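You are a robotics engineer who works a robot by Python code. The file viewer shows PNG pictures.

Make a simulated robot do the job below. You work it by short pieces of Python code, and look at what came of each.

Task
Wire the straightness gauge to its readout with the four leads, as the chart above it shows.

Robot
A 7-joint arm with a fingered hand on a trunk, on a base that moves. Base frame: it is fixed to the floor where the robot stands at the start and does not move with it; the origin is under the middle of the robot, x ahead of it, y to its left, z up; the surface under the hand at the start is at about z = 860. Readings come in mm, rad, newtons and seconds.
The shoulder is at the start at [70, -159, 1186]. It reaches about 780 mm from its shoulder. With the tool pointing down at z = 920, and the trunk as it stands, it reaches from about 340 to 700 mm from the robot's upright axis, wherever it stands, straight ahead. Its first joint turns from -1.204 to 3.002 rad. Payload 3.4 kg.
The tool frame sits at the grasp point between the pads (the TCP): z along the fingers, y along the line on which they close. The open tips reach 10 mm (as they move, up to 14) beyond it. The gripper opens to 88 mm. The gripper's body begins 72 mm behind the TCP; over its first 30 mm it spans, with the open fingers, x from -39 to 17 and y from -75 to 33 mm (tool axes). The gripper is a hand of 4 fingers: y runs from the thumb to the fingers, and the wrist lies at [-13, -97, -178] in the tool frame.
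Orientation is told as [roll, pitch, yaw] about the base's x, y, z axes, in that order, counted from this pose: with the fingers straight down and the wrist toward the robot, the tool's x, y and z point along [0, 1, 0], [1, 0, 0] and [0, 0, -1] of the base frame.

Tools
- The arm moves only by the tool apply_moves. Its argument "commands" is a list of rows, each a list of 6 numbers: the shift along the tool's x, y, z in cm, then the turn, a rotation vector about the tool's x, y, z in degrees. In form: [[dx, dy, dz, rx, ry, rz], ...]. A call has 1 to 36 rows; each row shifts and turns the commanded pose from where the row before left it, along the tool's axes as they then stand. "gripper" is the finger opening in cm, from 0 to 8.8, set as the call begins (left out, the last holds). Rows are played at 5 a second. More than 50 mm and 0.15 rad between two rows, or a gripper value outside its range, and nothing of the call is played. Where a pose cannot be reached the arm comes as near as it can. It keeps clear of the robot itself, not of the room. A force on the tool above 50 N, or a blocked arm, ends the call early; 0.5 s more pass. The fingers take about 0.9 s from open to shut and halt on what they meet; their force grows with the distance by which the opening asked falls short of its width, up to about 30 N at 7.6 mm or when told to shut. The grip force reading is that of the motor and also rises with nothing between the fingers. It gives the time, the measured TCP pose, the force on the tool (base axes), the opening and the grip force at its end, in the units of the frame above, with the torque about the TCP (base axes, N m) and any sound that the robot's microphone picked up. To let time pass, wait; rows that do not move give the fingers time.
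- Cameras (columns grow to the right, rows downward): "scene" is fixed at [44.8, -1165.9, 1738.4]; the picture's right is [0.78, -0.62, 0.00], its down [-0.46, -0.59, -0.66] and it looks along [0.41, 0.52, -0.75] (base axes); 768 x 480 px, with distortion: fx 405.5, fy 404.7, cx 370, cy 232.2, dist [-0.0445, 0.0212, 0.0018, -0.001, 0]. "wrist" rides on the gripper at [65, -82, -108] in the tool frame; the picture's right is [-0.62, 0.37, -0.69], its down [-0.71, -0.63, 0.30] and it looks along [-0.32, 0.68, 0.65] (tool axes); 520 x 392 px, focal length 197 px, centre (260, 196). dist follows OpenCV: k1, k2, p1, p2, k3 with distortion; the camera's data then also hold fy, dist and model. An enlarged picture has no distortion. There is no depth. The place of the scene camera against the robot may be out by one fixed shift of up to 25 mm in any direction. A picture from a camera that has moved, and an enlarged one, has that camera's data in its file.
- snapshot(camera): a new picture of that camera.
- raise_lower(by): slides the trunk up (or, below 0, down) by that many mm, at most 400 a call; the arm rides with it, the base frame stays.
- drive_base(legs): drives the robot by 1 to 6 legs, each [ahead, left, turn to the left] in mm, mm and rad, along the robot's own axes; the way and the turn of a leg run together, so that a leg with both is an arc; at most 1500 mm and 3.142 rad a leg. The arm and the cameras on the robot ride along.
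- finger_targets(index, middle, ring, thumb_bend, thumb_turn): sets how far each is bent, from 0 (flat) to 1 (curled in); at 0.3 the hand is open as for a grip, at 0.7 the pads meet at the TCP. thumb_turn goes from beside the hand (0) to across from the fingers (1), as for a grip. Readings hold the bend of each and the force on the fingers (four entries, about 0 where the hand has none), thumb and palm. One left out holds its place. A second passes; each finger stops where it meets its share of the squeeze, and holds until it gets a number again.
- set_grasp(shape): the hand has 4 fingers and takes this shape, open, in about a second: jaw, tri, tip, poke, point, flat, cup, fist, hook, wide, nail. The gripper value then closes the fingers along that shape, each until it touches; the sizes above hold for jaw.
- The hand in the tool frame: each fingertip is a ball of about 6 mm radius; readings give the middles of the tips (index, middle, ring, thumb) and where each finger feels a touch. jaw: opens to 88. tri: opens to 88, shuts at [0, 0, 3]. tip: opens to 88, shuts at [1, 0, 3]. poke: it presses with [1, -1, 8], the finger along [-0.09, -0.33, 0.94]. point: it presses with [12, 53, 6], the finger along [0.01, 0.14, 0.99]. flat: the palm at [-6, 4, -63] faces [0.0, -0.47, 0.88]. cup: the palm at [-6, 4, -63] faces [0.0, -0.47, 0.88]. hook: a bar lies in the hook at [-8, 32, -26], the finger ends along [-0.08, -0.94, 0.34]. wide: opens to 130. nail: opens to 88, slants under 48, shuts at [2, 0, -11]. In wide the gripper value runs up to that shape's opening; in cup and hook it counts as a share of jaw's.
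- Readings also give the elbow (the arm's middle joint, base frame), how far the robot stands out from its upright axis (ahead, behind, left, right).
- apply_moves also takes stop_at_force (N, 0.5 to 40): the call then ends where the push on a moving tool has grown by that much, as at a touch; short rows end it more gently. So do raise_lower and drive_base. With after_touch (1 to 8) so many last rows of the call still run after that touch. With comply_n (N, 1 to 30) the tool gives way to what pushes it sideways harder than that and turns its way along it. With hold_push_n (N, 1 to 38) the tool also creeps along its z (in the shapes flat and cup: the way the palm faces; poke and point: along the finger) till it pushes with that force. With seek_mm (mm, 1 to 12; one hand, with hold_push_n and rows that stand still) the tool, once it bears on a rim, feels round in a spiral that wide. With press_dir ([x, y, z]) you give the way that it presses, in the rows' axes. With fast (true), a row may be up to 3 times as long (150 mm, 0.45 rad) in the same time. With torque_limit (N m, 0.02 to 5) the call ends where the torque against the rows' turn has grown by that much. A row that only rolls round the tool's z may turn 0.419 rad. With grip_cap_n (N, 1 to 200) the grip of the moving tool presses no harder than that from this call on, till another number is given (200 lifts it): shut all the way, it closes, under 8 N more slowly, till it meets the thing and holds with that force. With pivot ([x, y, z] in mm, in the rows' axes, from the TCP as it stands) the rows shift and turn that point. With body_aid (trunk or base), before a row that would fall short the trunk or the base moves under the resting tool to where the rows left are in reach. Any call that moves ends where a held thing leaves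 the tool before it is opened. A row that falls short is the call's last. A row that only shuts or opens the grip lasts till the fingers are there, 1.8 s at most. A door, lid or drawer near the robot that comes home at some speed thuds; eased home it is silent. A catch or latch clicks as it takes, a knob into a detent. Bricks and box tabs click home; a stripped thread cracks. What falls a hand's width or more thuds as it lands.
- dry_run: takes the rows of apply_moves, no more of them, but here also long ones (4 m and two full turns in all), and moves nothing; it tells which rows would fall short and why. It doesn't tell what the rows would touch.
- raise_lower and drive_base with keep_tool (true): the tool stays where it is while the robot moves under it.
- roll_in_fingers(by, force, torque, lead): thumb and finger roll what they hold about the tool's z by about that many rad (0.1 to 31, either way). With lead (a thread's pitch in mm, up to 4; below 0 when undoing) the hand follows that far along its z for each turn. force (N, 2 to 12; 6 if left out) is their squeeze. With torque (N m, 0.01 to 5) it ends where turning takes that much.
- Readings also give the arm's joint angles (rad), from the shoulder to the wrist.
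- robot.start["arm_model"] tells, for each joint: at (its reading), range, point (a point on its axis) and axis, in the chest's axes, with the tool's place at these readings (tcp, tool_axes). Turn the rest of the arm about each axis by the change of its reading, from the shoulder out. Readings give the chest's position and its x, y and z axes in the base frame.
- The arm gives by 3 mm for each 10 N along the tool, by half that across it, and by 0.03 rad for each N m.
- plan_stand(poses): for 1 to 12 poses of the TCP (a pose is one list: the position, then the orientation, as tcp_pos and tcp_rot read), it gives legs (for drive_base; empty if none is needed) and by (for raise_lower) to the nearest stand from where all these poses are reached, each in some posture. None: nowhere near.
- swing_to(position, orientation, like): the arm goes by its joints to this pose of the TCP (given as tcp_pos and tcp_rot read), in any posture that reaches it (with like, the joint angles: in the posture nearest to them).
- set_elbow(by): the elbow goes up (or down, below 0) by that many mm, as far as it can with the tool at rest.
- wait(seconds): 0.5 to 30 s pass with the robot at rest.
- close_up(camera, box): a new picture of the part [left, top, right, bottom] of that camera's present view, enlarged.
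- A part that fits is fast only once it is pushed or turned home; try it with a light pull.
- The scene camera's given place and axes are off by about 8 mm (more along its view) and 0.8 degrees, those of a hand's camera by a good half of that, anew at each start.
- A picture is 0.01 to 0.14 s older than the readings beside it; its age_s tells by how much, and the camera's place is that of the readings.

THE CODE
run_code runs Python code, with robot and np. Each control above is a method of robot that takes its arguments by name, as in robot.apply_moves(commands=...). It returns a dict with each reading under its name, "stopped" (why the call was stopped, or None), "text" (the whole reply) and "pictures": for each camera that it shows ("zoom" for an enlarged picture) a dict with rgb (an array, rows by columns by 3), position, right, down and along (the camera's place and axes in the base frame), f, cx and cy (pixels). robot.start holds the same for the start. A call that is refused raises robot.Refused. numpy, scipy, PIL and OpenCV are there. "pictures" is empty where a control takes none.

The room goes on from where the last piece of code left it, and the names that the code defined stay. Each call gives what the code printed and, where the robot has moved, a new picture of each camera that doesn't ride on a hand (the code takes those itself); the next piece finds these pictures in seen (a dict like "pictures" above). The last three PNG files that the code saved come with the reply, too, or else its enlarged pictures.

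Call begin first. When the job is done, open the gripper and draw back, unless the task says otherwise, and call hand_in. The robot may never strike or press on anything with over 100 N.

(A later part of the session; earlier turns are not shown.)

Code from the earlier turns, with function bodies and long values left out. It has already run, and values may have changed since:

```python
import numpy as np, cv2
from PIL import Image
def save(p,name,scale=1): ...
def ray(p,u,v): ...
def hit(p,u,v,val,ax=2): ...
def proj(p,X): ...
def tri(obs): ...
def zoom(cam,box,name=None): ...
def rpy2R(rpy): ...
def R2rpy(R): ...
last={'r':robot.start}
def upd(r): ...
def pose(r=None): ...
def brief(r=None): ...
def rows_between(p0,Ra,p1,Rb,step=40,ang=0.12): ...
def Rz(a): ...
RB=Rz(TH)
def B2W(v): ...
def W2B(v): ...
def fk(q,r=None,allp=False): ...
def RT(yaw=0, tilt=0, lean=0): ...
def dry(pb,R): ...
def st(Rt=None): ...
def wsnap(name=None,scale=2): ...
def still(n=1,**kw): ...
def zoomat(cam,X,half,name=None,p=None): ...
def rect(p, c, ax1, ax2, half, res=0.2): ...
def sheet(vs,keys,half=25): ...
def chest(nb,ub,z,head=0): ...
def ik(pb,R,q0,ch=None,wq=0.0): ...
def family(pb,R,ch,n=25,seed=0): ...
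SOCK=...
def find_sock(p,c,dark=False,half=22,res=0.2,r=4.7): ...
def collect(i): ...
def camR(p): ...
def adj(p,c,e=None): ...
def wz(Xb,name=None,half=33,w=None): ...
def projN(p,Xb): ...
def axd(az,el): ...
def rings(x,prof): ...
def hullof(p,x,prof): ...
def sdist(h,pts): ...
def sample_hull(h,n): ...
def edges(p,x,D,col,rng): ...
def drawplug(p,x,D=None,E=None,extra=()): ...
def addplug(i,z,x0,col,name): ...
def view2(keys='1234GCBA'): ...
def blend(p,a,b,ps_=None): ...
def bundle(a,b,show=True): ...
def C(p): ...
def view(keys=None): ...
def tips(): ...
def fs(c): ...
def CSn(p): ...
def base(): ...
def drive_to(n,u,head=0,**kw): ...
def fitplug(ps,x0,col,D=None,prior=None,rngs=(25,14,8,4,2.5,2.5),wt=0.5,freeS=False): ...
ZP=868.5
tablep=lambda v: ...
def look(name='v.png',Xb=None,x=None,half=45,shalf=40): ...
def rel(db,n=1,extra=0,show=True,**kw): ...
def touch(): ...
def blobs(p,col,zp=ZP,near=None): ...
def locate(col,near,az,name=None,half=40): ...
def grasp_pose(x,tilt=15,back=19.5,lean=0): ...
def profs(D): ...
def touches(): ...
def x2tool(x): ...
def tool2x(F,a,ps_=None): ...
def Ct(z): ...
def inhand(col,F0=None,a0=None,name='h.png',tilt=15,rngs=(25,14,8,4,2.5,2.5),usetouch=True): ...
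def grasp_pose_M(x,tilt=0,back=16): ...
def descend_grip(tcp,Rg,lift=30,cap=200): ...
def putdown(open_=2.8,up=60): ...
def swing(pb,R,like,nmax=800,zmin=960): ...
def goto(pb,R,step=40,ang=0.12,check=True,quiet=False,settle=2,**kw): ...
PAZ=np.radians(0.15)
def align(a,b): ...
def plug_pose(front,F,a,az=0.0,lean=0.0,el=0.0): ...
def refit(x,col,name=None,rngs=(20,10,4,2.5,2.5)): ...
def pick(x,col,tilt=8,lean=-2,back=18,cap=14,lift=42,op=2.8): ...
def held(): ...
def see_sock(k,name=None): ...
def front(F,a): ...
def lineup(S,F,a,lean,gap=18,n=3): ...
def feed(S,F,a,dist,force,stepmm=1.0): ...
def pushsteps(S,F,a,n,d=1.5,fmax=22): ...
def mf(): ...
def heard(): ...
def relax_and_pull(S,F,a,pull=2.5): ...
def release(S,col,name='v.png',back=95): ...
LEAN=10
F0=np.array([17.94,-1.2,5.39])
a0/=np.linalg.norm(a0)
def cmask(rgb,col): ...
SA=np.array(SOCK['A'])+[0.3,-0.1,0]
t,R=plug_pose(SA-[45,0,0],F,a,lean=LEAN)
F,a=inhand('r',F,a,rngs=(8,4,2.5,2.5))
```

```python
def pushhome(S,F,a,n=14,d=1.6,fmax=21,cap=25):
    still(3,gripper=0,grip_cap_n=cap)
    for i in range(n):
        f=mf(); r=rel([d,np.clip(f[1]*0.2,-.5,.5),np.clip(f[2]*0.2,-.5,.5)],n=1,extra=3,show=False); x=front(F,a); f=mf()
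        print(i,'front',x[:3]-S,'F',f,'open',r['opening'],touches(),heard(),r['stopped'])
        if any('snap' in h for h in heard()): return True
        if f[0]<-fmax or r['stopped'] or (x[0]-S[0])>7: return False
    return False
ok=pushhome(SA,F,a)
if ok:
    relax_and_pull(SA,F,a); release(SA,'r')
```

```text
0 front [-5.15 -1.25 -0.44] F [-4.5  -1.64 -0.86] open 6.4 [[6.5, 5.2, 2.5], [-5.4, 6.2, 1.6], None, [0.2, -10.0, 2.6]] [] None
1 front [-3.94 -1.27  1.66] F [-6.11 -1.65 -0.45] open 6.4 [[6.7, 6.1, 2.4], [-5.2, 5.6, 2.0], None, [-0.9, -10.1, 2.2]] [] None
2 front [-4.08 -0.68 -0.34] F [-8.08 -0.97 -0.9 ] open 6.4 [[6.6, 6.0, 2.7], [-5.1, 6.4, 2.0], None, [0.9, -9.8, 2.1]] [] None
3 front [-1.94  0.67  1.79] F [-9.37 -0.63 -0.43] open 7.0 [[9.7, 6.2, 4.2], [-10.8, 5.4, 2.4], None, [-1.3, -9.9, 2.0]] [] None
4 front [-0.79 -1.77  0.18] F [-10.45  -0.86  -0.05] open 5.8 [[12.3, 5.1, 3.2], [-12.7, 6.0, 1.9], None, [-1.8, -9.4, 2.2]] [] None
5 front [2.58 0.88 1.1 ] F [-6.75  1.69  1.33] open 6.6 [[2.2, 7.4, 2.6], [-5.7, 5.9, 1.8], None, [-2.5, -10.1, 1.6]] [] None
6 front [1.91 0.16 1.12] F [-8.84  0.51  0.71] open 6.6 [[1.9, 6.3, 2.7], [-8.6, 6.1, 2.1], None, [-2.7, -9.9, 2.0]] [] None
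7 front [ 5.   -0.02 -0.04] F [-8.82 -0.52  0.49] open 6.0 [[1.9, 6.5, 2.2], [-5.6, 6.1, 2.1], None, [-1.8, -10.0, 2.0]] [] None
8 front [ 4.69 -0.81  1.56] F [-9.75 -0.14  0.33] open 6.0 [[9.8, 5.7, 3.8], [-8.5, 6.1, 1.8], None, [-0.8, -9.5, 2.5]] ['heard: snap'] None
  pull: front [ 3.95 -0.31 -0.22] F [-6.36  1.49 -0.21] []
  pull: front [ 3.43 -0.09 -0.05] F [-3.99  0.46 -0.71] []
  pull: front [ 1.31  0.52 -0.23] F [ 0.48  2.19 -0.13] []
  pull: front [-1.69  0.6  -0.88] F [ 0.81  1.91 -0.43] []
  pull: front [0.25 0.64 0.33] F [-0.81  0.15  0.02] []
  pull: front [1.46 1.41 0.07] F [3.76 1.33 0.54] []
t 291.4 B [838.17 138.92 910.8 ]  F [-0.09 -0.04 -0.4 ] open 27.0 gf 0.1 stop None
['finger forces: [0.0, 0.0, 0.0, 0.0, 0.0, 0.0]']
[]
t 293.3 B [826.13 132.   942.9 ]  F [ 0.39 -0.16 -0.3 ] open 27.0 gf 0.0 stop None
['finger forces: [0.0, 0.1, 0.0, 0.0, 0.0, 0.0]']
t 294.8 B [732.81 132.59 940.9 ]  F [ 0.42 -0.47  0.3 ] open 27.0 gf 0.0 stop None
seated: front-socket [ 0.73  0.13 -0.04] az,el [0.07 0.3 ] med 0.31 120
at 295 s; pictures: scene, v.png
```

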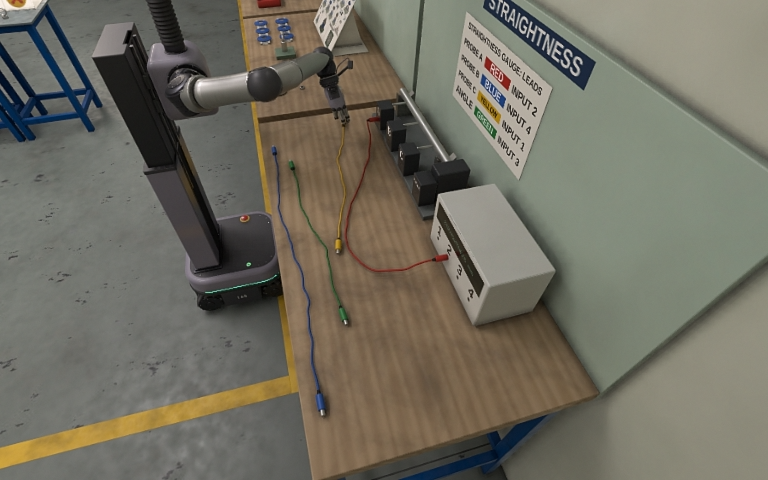

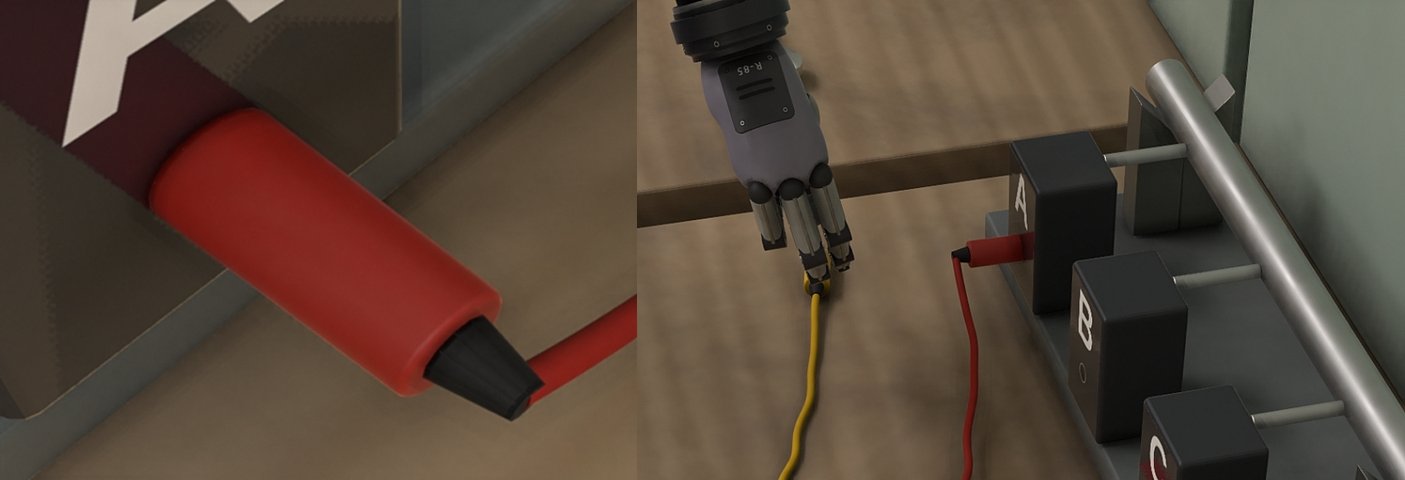

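```python
goto([660,140,1000],RT(-110,8))
drive_to(190,-270); st(); print(last['r']['joint angles'])
goto([600,-400,960],RT(-170,8)); print(last['r']['joint angles'])
x=locate('y',[602,-363,868.5],-104,'a.png',half=50); w=wsnap('w.png')
def cable_pts(w,col,z=863):
    M=cmask(w['rgb'],col); ys,xs=np.nonzero(M)
    d=(xs[:,None]-w['cx'])/w['f']*w['right']+(ys[:,None]-w['cy'])/w['f']*w['down']+w['along']
    P=w['position']+d*((z-w['position'][2])/d[:,2])[:,None]; return (P@RB)[d[:,2]<-0.2]
def clear_of(x,cols,w):
    a_=axd(x[3],0); s_=np.array([-a_[1],a_[0],0]); g=x[:3]-a_*18
    for c in cols:
        P=cable_pts(w,c)-g; m=(np.abs(P@a_)<22)&(np.abs(P@s_)<70)
        if m.any():
            s=(P@s_)[m]; print(c,'thumb side',s[s>0].min().round(1) if (s>0).any() else None,'finger side',(-s[s<0]).min().round(1) if (s<0).any() else None)
z=wz(x[:3],half=80); clear_of(x,'rgb',C(z))
```

```text
t 296.2 B [659.78 140.93 999.4 ] roterr(deg,B) [-0.39 -0.06 -0.24] F [ 0.54 -0.75 -0.8 ] open 27.0 gf 0.2 stop None
base [ 192.51 -276.66   -0.  ] stop None
t 299.8 B [ 661.13 -427.12 1000.9 ]  F [-0.1  -0.26 -0.1 ] open 27.0 gf 0.1 stop None
[2.217, 0.478, 0.993, 1.71, 1.852, 1.902, -0.195]
t 302.0 B [ 599.   -398.31  958.4 ] roterr(deg,B) [-0.19 -0.03 -0.18] F [1.05 0.34 0.1 ] open 27.0 gf 0.2 stop None
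[2.274, 0.354, 0.7, 1.623, 2.545, 1.695, 0.607]
plug front [ 598.78 -378.66  868.49] az -104.2 bias -0.2 med 0.18 n 140
r thumb side 18.7 finger side None
at 302 s; pictures: scene, a.png, w.png
```

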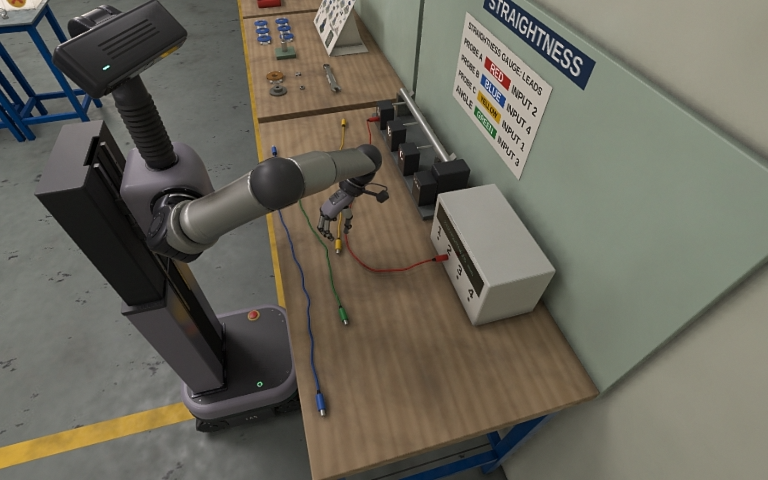

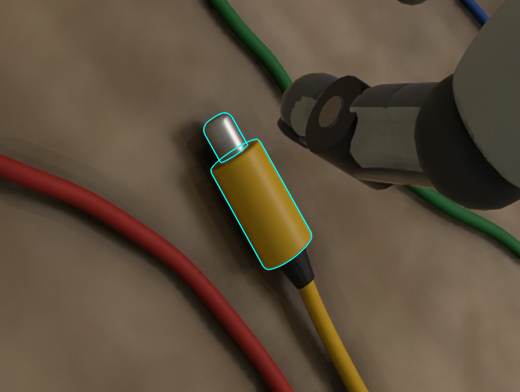

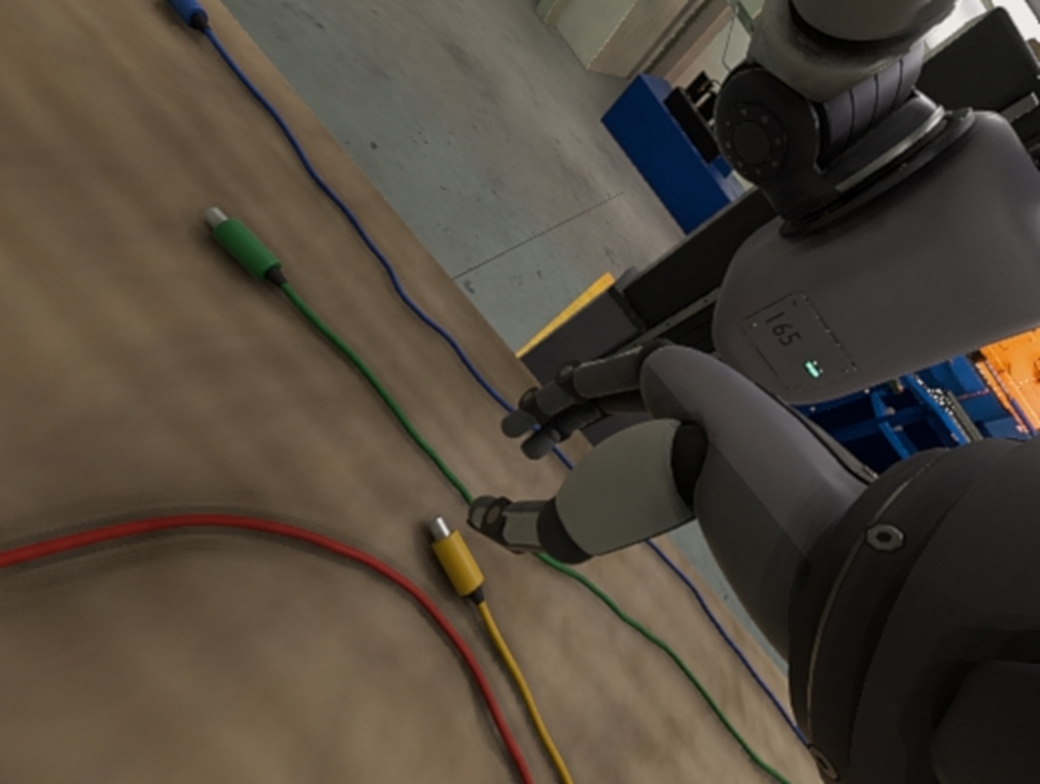

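```python
tcp,Rg,yaw=grasp_pose(x,tilt=8,back=18,lean=-2); print(tcp,yaw)
r=goto(tcp+[0,0,35],Rg,gripper=1.9); print(last['r']['joint angles'],last['r']['fingertips'])
if r is not None:
    ok=pick(x,'y',op=1.9,back=18.5)
    if ok: F,a=inhand('y',tilt=8)
    z,zs=look()
```

```text
[ 603.38 -360.86  871.26] -194.19510998463187
t 303.4 B [ 604.44 -361.58  907.  ] roterr(deg,B) [ 0.31  0.16 -0.06] F [-0.03  0.32  0.  ] open 19.8 gf 0.0 stop None
[2.063, 0.375, 0.773, 1.504, 2.649, 1.567, 0.948] [[7.3, 16.0, 2.8], [-7.0, 14.7, 3.5], [-20.3, -6.4, -46.2], [0.1, -16.8, 2.2]]
t 305.0 B [ 601.22 -359.91  877.8 ] roterr(deg,B) [ 0.2  -0.05  0.12] F [-0.07 -0.35 -0.9 ] open 19.8 gf 0.1 stop None
 refit [ 599.01 -379.71  868.49] az -103.9 bias -0.38 med 0.13 n 90
t 305.7 B [ 602.22 -360.46  881.1 ] roterr(deg,B) [-0.26 -0.23 -0.27] F [ 0.76 -0.76  0.4 ] open 19.8 gf 0.2 stop None
 refit [ 597.86 -378.52  868.51] az -103.9 bias 0.1 med 0.15 n 97
 plug in tool [16.59 -0.57 15.09] [ 0.99 -0.01  0.14]
t 308.2 B [ 602.28 -361.63  870.8 ]  F [-0.28 -0.12  2.  ] open 19.5 gf 0.0 stop stopped in row 8: the force on the tool changed by as much as was asked; the commanded pose now lies on the row's line, as far along as the tool got
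['finger forces: [0.0, 1.0, 0.1, 0.1, 0.1, 0.0]', 'touch: [-, [-11.2, 14.0, 10.7], -, -]']
 tips z [869.54 866.76 868.15]
['finger forces: [2.7, 3.9, 0.0, 0.1, 5.8, 0.0]', 'touch: [[6.4, 7.7, 3.1], [-7.2, 7.8, 4.1], -, [0.0, -7.8, 1.8]]']
t 311.0 B [ 603.62 -360.19  870.6 ]  F [ 0.49 -0.12  1.5 ] open 12.2 gf 14.0 stop None
t 312.5 B [ 604.36 -361.39  912.1 ]  F [ 0.68 -0.58  0.4 ] open 11.8 gf 14.0 stop None
['finger forces: [6.1, 7.1, 0.1, 0.1, 13.2, 0.0]', 'touch: [[7.1, 8.5, 3.2], [-5.7, 7.4, 3.2], -, [0.1, -7.7, 2.2]]']
in hand: front [18.49  0.77  4.88] axis [0.99 0.02 0.14] pitch 7.9 yaw 1.1 foot [-0.32  0.39  2.27] bias -0.47 med 0.24 n 90 34
  bench: front [ 598.93 -379.63  909.94] az -105.2 el 0.4
at 312 s; pictures: scene, p.png, h.png, v.png
```

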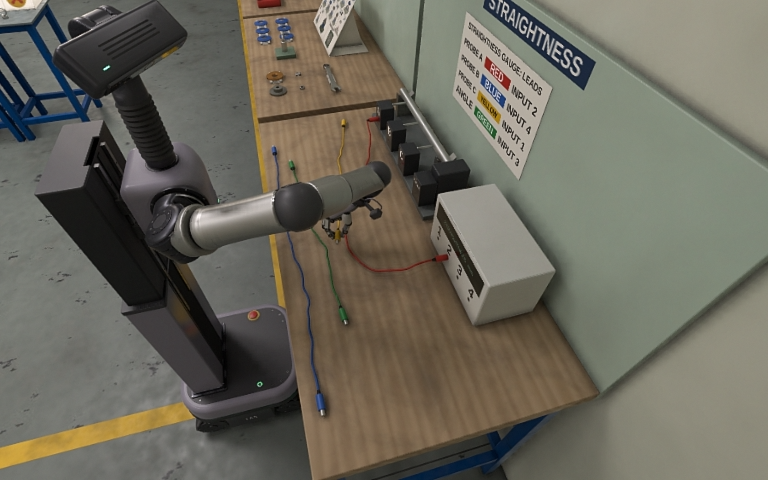

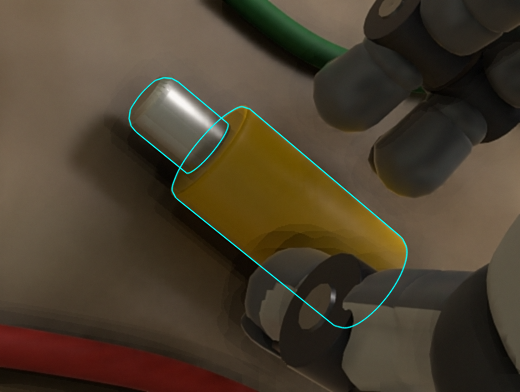

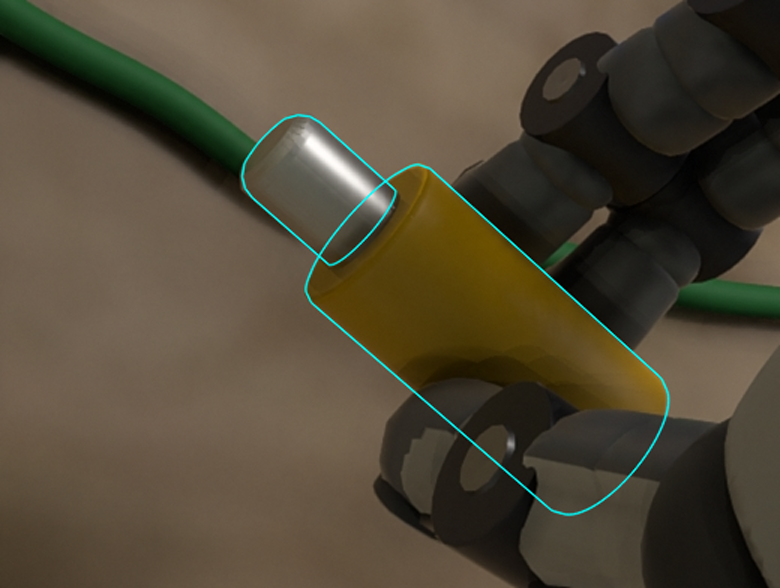

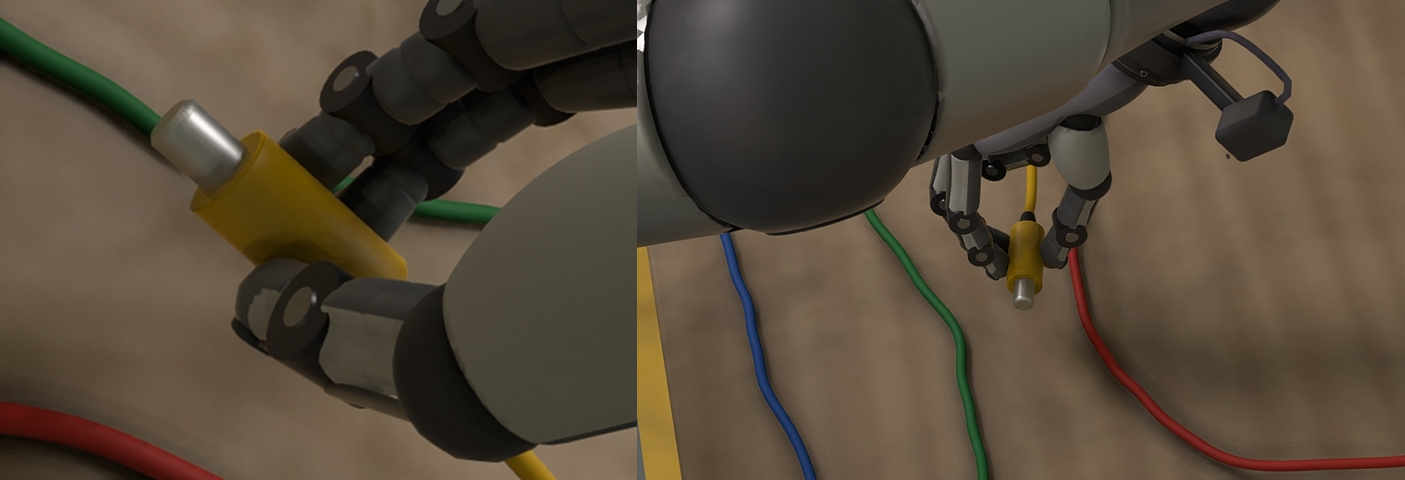

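```python
LEAN=15
def carry(wps,F,a):
    for fr,az,ln in wps:
        t,R=plug_pose(fr,F,a,az=az,lean=ln); r=goto(t,R,step=18,ang=0.09,settle=1)
        if r is None or not held(): print('CARRY PROBLEM'); touch(); return False
    touch(); print(last['r']['joint angles']); return True
ok=carry([([660,-420,920],-60,5),([725,-435,918],-20,10),(np.array(SOCK['1'])-[95,0,0],0,LEAN)],F,a)
if ok:
    see_sock('1','a.png'); F,a=inhand('y',F,a,rngs=(10,6,4,2.5,2.5))
    print(dry(*plug_pose(np.array(SOCK['1'])+[10,0,0],F,a,lean=LEAN)))
```

```text
t 314.7 B [ 650.78 -403.81  921.9 ] roterr(deg,B) [-0.09  0.36  0.04] F [ 0.34 -0.29 -0.3 ] open 11.8 gf 13.9 stop None
t 316.8 B [ 705.97 -427.87  919.9 ] roterr(deg,B) [ 0.35 -0.31  0.49] F [-0.11  0.5  -0.4 ] open 11.4 gf 14.2 stop None
t 318.8 B [ 742.9  -442.36  912.5 ] roterr(deg,B) [-0.28  0.19 -0.25] F [-0.22  0.01 -0.9 ] open 11.2 gf 13.4 stop None
['finger forces: [5.8, 7.2, 0.0, 0.0, 12.9, 0.1]', 'touch: [[6.6, 8.6, 2.9], [-6.4, 6.8, 2.5], -, [0.1, -7.3, 2.0]]']
[2.098, 0.552, 0.845, 1.581, 1.676, 1.384, -0.649]
socket 1 score 0.99 on panel [ 0.  -1.  -1.4] at known z [-0.56 -0.49  0.  ] r 5.3
in hand: front [17.66  1.33  5.53] axis [0.99 0.06 0.14] pitch 8.1 yaw 3.7 foot [-0.43  0.15  2.94] bias -0.35 med 0.27 n 89 7
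  bench: front [ 761.17 -442.55  909.25] az -2.5 el -1.1
every row is in reach
fingertips at the last pose, as now bent (base frame): [[611.0, -752.0, 909.0], [597.0, -746.0, 907.0], [576.0, -739.0, 964.0], [611.0, -728.0, 915.0]]
at 319 s; pictures: scene, a.png, h.png
```

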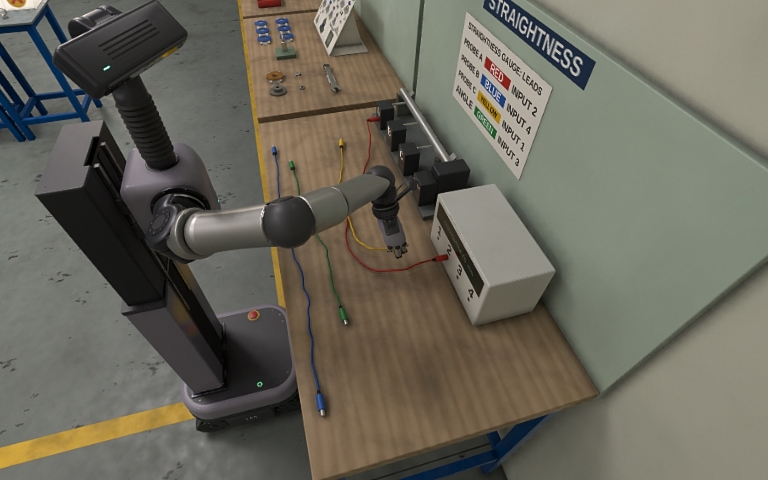

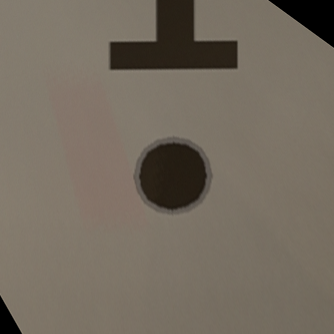

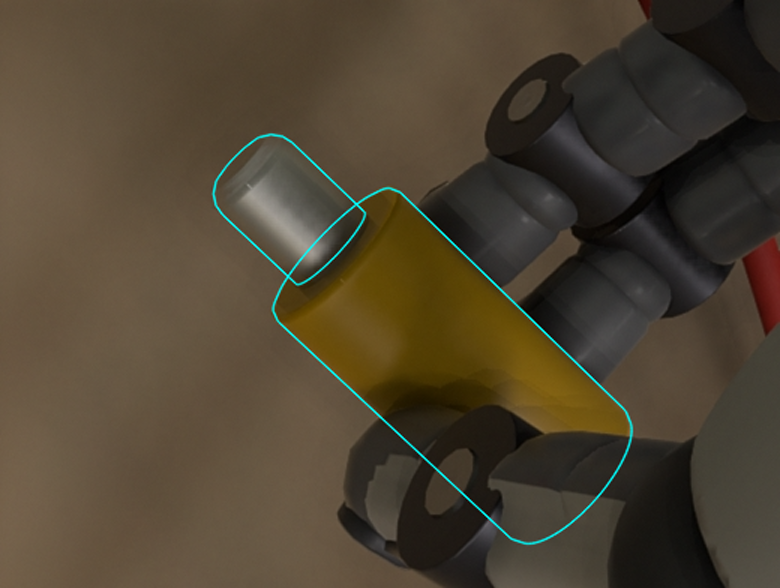

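```python
def release(S,col,name='v.png',back=95,op=2.2):
    still(4,gripper=op); st(); touch(); print(heard())
    r=rel([-4,0,30],n=4,stop_at_force=4); touch()
    if r['stopped']: print('RETREAT STOPPED'); return
    rel([-back,0,8],n=4,extra=1)
    S=np.array(S); z=wz(S-[14,0,0],half=33); zc=C(z)
    x,_,E,m=fitplug([zc],[*S,PAZ,0],col,rngs=(20,10,4,2.5),wt=0.0,freeS=True,prior=lambda v:np.array([(v[2]-S[2])*5,v[4]*100]))
    print('seated: front-socket',x[:3]-S,'az,el',np.degrees(x[3:5]),'med',round(m,2),len(E[0][0]))
    Sc=robot.snapshot(camera='scene')['pictures']['scene']; zs=zoomat('scene',B2W(S),40,p=CSn(Sc))
    Image.fromarray(np.hstack([cv2.resize(np.array(z['rgb']),(637,480),interpolation=cv2.INTER_CUBIC),zs['rgb']])).save(name)
def insert(S,col,F,a,lean):
    t,R=plug_pose(S-[50,0,0],F,a,lean=lean)
    if goto(t,R,step=15) is None or not held(): return False
    F2,a2=inhand(col,F,a,rngs=(8,4,2.5,2.5))
    if np.linalg.norm(F2-F)>2: print('pose changed'); return False
    F=(F+F2)/2; a=(a+a2)/np.linalg.norm(a+a2); last['Fa']=(F,a)
    if not lineup(S,F,a,lean): return False
    r=feed(S,F,a,16,4)
    if front(F,a)[0]-S[0]<-9: print('not entered'); return False
    if not pushhome(S,F,a): print('no snap'); return False
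    relax_and_pull(S,F,a); release(S,col); return True
S1=np.array(SOCK['1'])+[-0.3,-0.4,0]
print(insert(S1,'y',F,a,LEAN))
```

```text
t 320.2 B [ 789.43 -440.21  912.  ] roterr(deg,B) [ 0.22 -0.01 -0.18] F [-0.04  0.85  0.3 ] open 11.2 gf 13.8 stop None
in hand: front [17.82  1.06  5.24] axis [0.99 0.05 0.13] pitch 7.6 yaw 3.2 foot [-0.38  0.05  2.82] bias -0.45 med 0.2 n 90 27
  bench: front [ 807.84 -439.41  909.47] az 0.3 el 0.7
 err [ 1.14 -0.43 -1.51] az,el [0.15 0.36]
 err [ 0.39 -0.21 -1.61] az,el [0.15 0.36]
 err [-2.29  1.47  0.29] az,el [0.15 0.36]
front-socket [-7.06 -0.59 -0.62] F [-2.09 -0.46 -1.  ] open 11.2 stop stopped in row 15: the force on the tool changed by as much as was asked; the commanded pose now lies on the row's line, as far along as the tool got
['finger forces: [6.6, 6.4, 0.1, 0.0, 12.5, 0.0]', 'touch: [[7.3, 8.5, 2.9], [-7.2, 7.9, 2.7], -, [0.3, -8.7, 2.1]]']
[]
0 front [-4.54  1.16 -0.02] F [-2.97 -0.66 -1.01] open 9.3 [[6.6, 9.1, 3.2], [-7.9, 7.9, 3.1], None, [0.3, -8.9, 1.9]] [] None
1 front [-4.29  0.86  0.41] F [-2.41  1.43 -0.18] open 9.3 [[5.8, 9.1, 2.6], [-8.2, 8.3, 3.8], None, [-0.3, -8.3, 2.2]] [] None
2 front [-2.93  1.21  0.28] F [-5.45  0.66 -0.2 ] open 9.3 [[5.9, 9.1, 2.7], [-8.1, 8.4, 3.0], None, [-1.3, -8.1, 1.6]] [] None
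3 front [-4.29  0.82  0.08] F [-6.97 -0.33 -0.38] open 9.2 [[5.4, 9.0, 2.5], [-6.4, 7.8, 2.8], None, [-0.8, -8.0, 2.3]] [] None
4 front [-1.81 -1.24 -0.49] F [-9.94 -1.97 -1.43] open 8.8 [[6.0, 7.9, 3.2], [-4.5, 8.5, 3.7], None, [-1.2, -8.3, 2.3]] [] None
5 front [-1.05 -1.15  0.14] F [-10.29  -0.88  -0.13] open 9.0 [[6.2, 8.1, 2.1], [-7.9, 8.3, 3.2], None, [-1.4, -8.4, 1.9]] [] None
6 front [ 2.64 -0.87  1.24] F [-9.44 -0.62 -0.33] open 9.0 [[5.8, 7.8, 2.8], [-7.4, 8.0, 3.4], None, [-1.1, -8.2, 2.4]] ['heard: snap'] None
  pull: front [ 2.09 -0.88  1.36] F [-4.83 -0.28 -0.7 ] []
  pull: front [ 0.7  -0.17 -0.17] F [0.18 0.71 0.96] []
  pull: front [ 0.44 -0.06 -0.07] F [2.3  1.33 0.8 ] []
  pull: front [0.44 0.69 0.15] F [4.19 1.49 0.97] []
t 341.5 B [ 838.11 -440.51  911.  ]  F [ 0.58 -0.08 -0.2 ] open 20.6 gf 0.1 stop None
['finger forces: [0.0, 0.0, 0.1, 0.1, 0.0, 0.1]']
[]
t 343.2 B [ 834.21 -440.55  942.  ]  F [ 0.43 -0.25  0.  ] open 20.6 gf 0.0 stop None
['finger forces: [0.0, 0.0, 0.0, 0.0, 0.1, 0.1]']
t 344.5 B [ 737.76 -441.3   950.4 ]  F [-0.11  0.5   0.2 ] open 20.6 gf 0.1 stop None
seated: front-socket [-1.17  0.05 -0.08] az,el [-1.12  0.17] med 0.22 125
True
at 345 s; pictures: scene, h.png, v.png
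```

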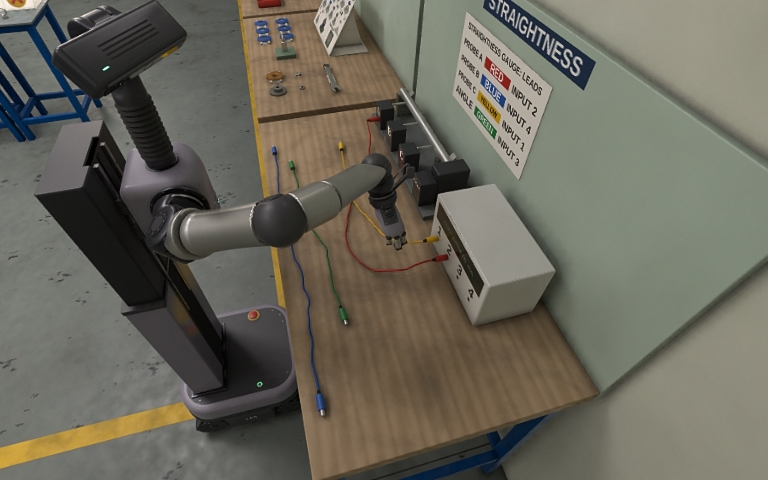

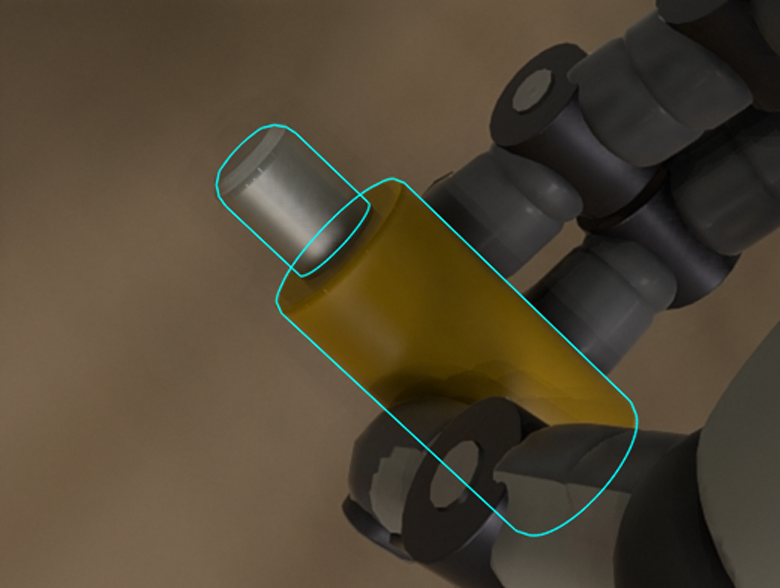

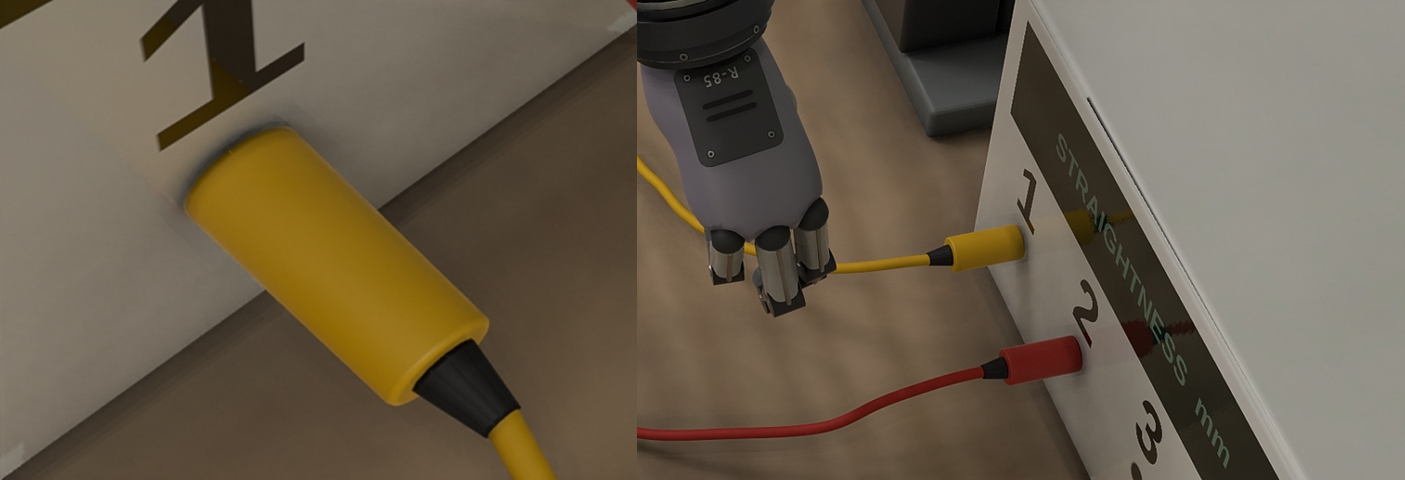

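```python
goto([680,-380,1000],RT(-60,8))
S=robot.snapshot(camera='scene')['pictures']['scene']; c=W2B(hit(CSn(S),341,146,ZP)); print(c)
drive_to(190,80); st()
goto(c+[10,-10,90],RT(-35,8)); print(last['r']['joint angles'],last['r']['elbow'])
x=locate('y',c,85,'a.png'); w=wsnap('w.png'); clear_of(x,'rgb',C(wz(x[:3],half=80)))
```

```text
t 346.0 B [ 681.56 -381.22 1000.  ] roterr(deg,B) [-0.03 -0.18  0.18] F [-0.54 -0.01 -0.7 ] open 20.6 gf 0.0 stop None
[703.22  67.63 868.5 ]
base [190.15  89.14   0.01] stop None
t 348.4 B [ 677.52  -15.05 1000.2 ]  F [ 0.67  0.72 -0.8 ] open 20.6 gf 0.1 stop None
t 349.7 B [712.72  59.3  958.5 ] roterr(deg,B) [-0.29  0.34  0.11] F [-0.34 -0.47  0.4 ] open 20.6 gf 0.0 stop None
[2.222, 0.38, 0.951, 1.864, 1.403, 1.243, -1.045] [385.9, -331.0, 1245.1]
plug front [706.68  84.28 868.51] az 82.0 bias 0.07 med 0.18 n 143
at 350 s; pictures: scene, a.png, w.png
```

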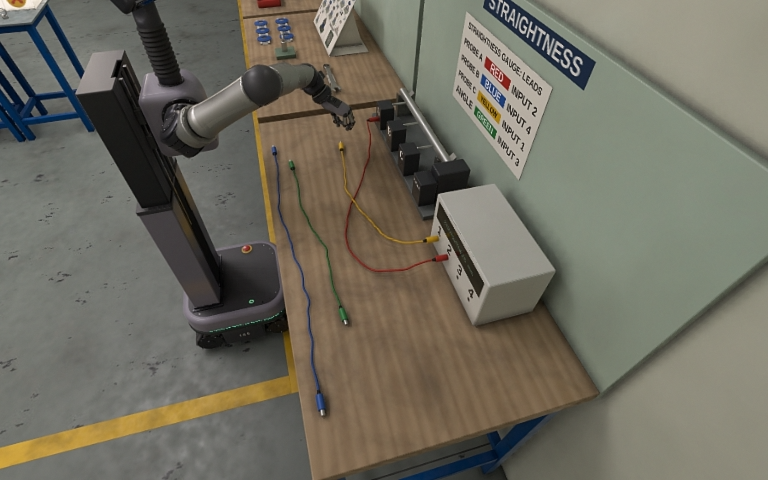

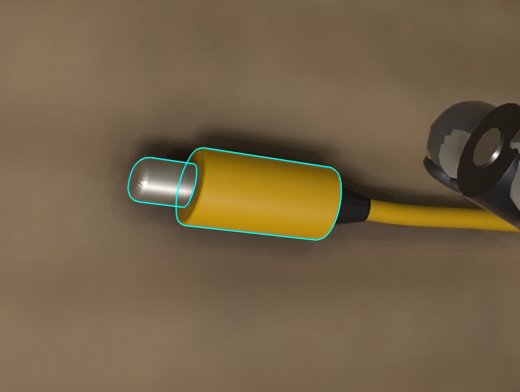

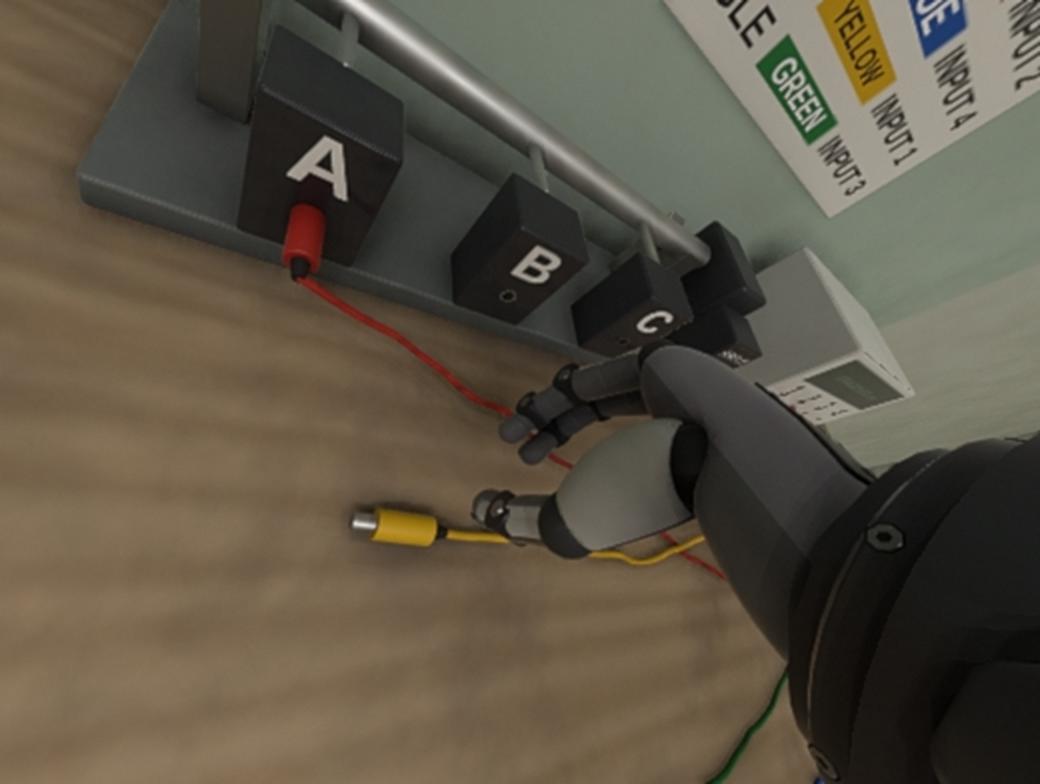

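```python
tcp,Rg,yaw=grasp_pose(x,tilt=8,back=18,lean=-2)
r=upd(robot.set_elbow(by=-50)); 
r=goto(tcp+[0,0,35],Rg,gripper=2.6); print(last['r']['joint angles'])
ok=r is not None and pick(x,'y',op=2.6,back=18.5)
if ok:
    F,a=inhand('y',tilt=8); LEAN=10
    ok=carry([([740,50,915],30,3),([760,-40,915],0,8),(np.array(SOCK['C'])-[95,0,0],0,LEAN)],F,a)
if ok:
    see_sock('C','a.png'); F,a=inhand('y',F,a,rngs=(10,6,4,2.5,2.5))
    print(dry(*plug_pose(np.array(SOCK['C'])+[10,0,0],F,a,lean=LEAN)))
```

```text
t 352.3 B [706.82  65.69 905.6 ] roterr(deg,B) [-0.05 -0.11 -0.12] F [-0.43 -0.51  0.4 ] open 23.3 gf 0.0 stop None
[1.93, 0.625, 1.107, 2.002, 0.995, 1.11, -1.368]
t 354.0 B [705.06  64.71 880.2 ] roterr(deg,B) [ 0.   -0.12 -0.17] F [0.01 0.22 0.2 ] open 23.3 gf 0.0 stop None
 refit [708.02  84.72 868.51] az 82.0 bias -0.33 med 0.17 n 111
t 354.6 B [705.91  65.52 879.8 ] roterr(deg,B) [ 0.12 -0.14  0.29] F [0.33 0.25 0.5 ] open 23.3 gf 0.0 stop None
 refit [708.19  83.59 868.52] az 81.9 bias 0.09 med 0.11 n 103
t 355.5 B [706.79  66.   878.8 ] roterr(deg,B) [ 0.13 -0.08 -0.05] F [-0.39  0.16  0.  ] open 23.3 gf 0.0 stop None
 refit [707.17  84.68 868.5 ] az 81.9 bias -0.44 med 0.11 n 100
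 plug in tool [16.91 -2.65 12.74] [ 0.99 -0.    0.14]
t 358.0 B [707.38  65.39 871.4 ]  F [-0.13 -0.71  0.6 ] open 23.9 gf 0.1 stop stopped in row 8: the force on the tool changed by as much as was asked; the commanded pose now lies on the row's line, as far along as the tool got
['finger forces: [0.0, 0.1, 0.0, 0.1, 0.0, 0.0]']
 tips z [869.18 866.32 868.02]
['finger forces: [2.8, 3.7, 0.0, 0.0, 5.8, 0.0]', 'touch: [[6.9, 6.8, 3.9], [-7.5, 7.9, 5.1], -, [-0.2, -8.9, 3.0]]']
t 360.5 B [707.35  65.7  871.  ]  F [0.12 0.49 0.9 ] open 10.9 gf 14.4 stop None
t 362.0 B [706.66  65.29 912.4 ]  F [ 0.64  0.28 -0.1 ] open 10.4 gf 14.3 stop None
['finger forces: [7.2, 6.5, 0.1, 0.0, 13.7, 0.1]', 'touch: [[6.9, 7.6, 3.1], [-6.7, 8.0, 3.3], -, [0.9, -7.9, 2.8]]']
in hand: front [18.6   0.61  6.02] axis [0.99 0.02 0.17] pitch 9.6 yaw 1.1 foot [-0.48  0.25  2.79] bias -0.41 med 0.33 n 91 14
  bench: front [710.15  84.26 909.09] az 80.6 el -1.5
t 364.4 B [722.86  41.02 918.1 ] roterr(deg,B) [-0.33  0.07  0.32] F [-0.79 -0.45  0.3 ] open 10.4 gf 13.9 stop None
t 366.3 B [741.56 -40.2  917.6 ] roterr(deg,B) [ 0.03 -0.19 -0.32] F [0.05 0.13 0.  ] open 9.4 gf 13.6 stop None
t 367.9 B [ 740.57 -120.95  914.4 ] roterr(deg,B) [-0.26  0.07  0.17] F [ 0.24 -0.55 -0.1 ] open 9.4 gf 13.8 stop None
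['finger forces: [6.4, 6.5, 0.0, 0.1, 12.8, 0.1]', 'touch: [[6.5, 7.9, 3.6], [-7.2, 7.8, 2.7], -, [-0.1, -8.6, 3.4]]']
[1.904, 0.744, 1.134, 1.621, 1.372, 1.606, -0.682]
socket C score 0.94 on panel [ 0.  -0.8  0.6] at known z [ 0.27 -1.08  0.  ] r 4.9
in hand: front [18.22  0.02  6.34] axis [ 0.98 -0.01  0.18] pitch 10.4 yaw -0.6 foot [-0.53  0.23  2.9 ] bias -0.46 med 0.16 n 92 14
  bench: front [ 759.58 -119.98  911.27] az 2.1 el -0.5
every row is in reach
fingertips at the last pose, as now bent (base frame): [[734.0, -457.0, 908.0], [722.0, -451.0, 907.0], [700.0, -437.0, 963.0], [737.0, -434.0, 913.0]]
at 368 s; pictures: scene, p.png, a.png, h.png
```

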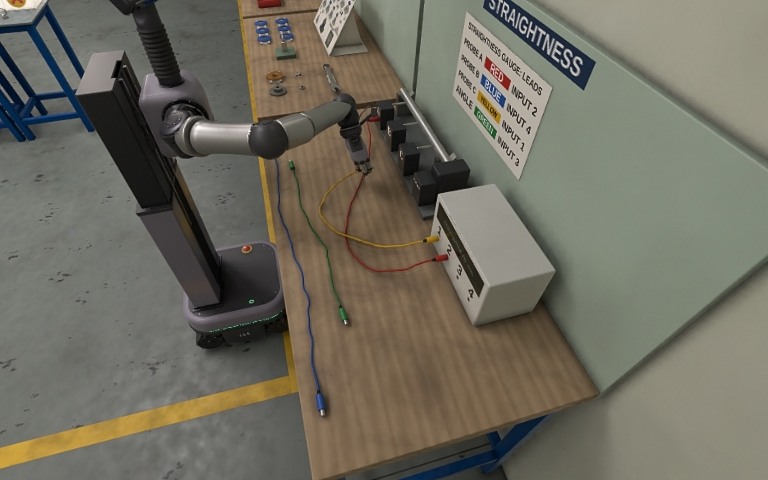

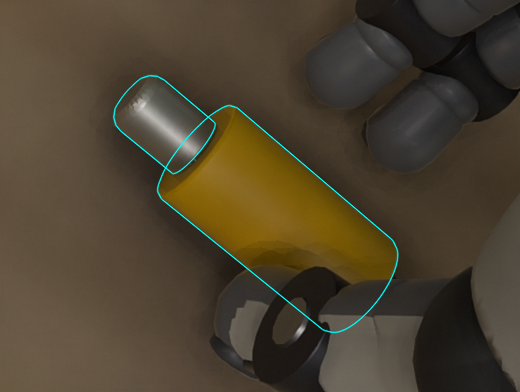

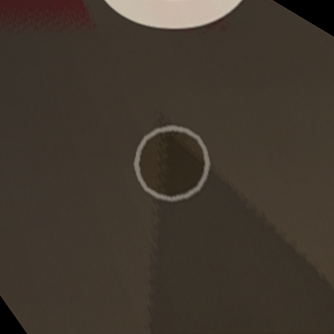

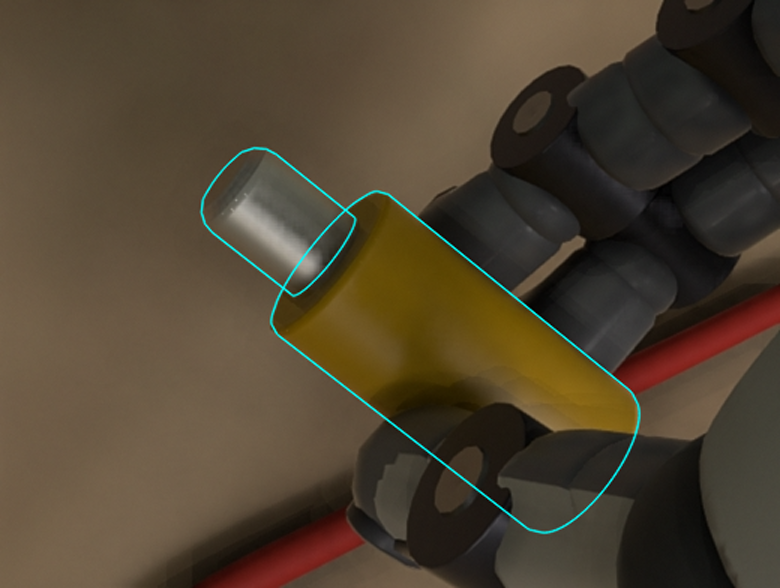

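```python
SC=np.array(SOCK['C'])+[0.2,-0.6,0]
print(insert(SC,'y',F,a,LEAN))
```

```text
t 369.3 B [ 789.78 -119.72  912.6 ] roterr(deg,B) [ 0.37 -0.19 -0.18] F [ 0.43 -0.25  0.6 ] open 9.5 gf 14.2 stop None
in hand: front [18.2   0.01  6.39] axis [ 0.98 -0.01  0.18] pitch 10.5 yaw -0.6 foot [-0.54  0.19  2.9 ] bias -0.41 med 0.16 n 92 12
  bench: front [ 808.85 -119.4   909.68] az -0.1 el 0.0
 err [ 0.99 -0.4  -1.1 ] az,el [ 0.44 -0.17]
 err [ 1.31 -1.7   0.76] az,el [ 0.54 -0.06]
 err [ 0.02  2.11 -0.28] az,el [ 0.45 -0.22]
front-socket [-7.19 -0.16 -0.76] F [-0.68 -0.18  0.3 ] open 10.2 stop stopped in row 16: the force on the tool changed by as much as was asked; the commanded pose now lies on the row's line, as far along as the tool got
['finger forces: [7.3, 6.1, 0.0, 0.0, 13.1, 0.0]', 'touch: [[6.9, 7.6, 4.0], [-9.0, 6.9, 3.0], -, [0.8, -8.7, 2.7]]']
[]
0 front [-5.34 -0.7  -0.68] F [-1.99 -0.62 -0.66] open 8.6 [[6.3, 8.1, 4.7], [-8.3, 7.7, 3.4], None, [0.0, -8.2, 2.8]] [] None
1 front [-4.93 -0.68 -1.08] F [-3.72 -1.11 -0.18] open 8.6 [[7.1, 7.6, 4.7], [-7.8, 8.2, 3.0], None, [0.2, -8.0, 3.0]] [] None
2 front [-3.27 -1.32 -0.02] F [-4.94 -2.09 -0.25] open 8.3 [[10.7, 6.6, 3.5], [-11.6, 6.8, 1.9], None, [-1.4, -9.2, 2.9]] [] None
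3 front [-1.23  1.43  1.04] F [-1.56  2.56  2.32] open 9.6 [[1.4, 7.6, 3.8], [-7.7, 6.8, 2.1], None, [-1.8, -8.9, 2.6]] [] None
4 front [-0.67  1.11  1.32] F [-5.89  2.02  1.74] open 9.7 [[0.4, 7.3, 3.4], [-8.0, 6.5, 1.8], None, [-2.6, -8.5, 2.7]] [] None
5 front [-0.05  0.9   1.12] F [-7.02  0.76  1.09] open 9.3 [[1.2, 7.7, 2.6], [-8.3, 7.4, 2.7], None, [-3.1, -8.4, 2.8]] [] None
6 front [ 2.6  -1.29  0.86] F [-8.08 -1.62  0.7 ] open 8.4 [[8.0, 7.2, 3.7], [-10.6, 7.9, 2.7], None, [-4.8, -6.1, 1.3]] [] None
7 front [ 2.6  -1.76  0.93] F [-9.74 -0.52  0.69] open 8.2 [[9.0, 6.9, 3.5], [-11.3, 7.7, 3.8], None, [-3.3, -7.4, 1.7]] [] None
8 front [ 7.21 -2.16  1.68] F [-10.78   0.36   0.09] open 8.2 [[6.3, 8.5, 3.8], [-12.6, 7.3, 2.1], None, [-3.8, -8.0, 1.3]] ['heard: snap'] None
  pull: front [ 6.65 -1.74  1.54] F [-1.06 -0.47  1.82] []
  pull: front [ 6.6  -0.34  0.64] F [2.13 0.04 1.19] []
  pull: front [ 3.7  -0.78  1.76] F [ 1.51 -0.62  0.24] []
  pull: front [ 3.36 -0.48  1.9 ] F [ 0.2  -1.38  0.3 ] []
  pull: front [ 3.64 -0.32  0.8 ] F [-0.42  0.5   0.41] []
  pull: front [ 3.17 -0.02  0.6 ] F [ 0.33 -0.04  0.73] []
  pull: front [ 1.09 -0.96  1.82] F [ 3.6   0.54 -0.7 ] []
t 396.4 B [ 839.14 -121.36  913.9 ]  F [-0.45 -0.74  0.2 ] open 23.1 gf 0.1 stop None
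['finger forces: [0.0, 0.0, 0.0, 0.0, 0.0, 0.0]']
[]
t 398.1 B [ 833.18 -122.18  945.  ]  F [0.14 0.93 0.3 ] open 23.1 gf 0.0 stop None
['finger forces: [0.0, 0.1, 0.1, 0.0, 0.0, 0.0]']
t 399.4 B [ 739.36 -120.93  953.9 ]  F [-0.35 -0.7  -0.9 ] open 23.1 gf 0.0 stop None
seated: front-socket [ 0.25  0.12 -0.05] az,el [0.95 0.28] med 0.13 141
True
at 399 s; pictures: scene, h.png, v.png
```

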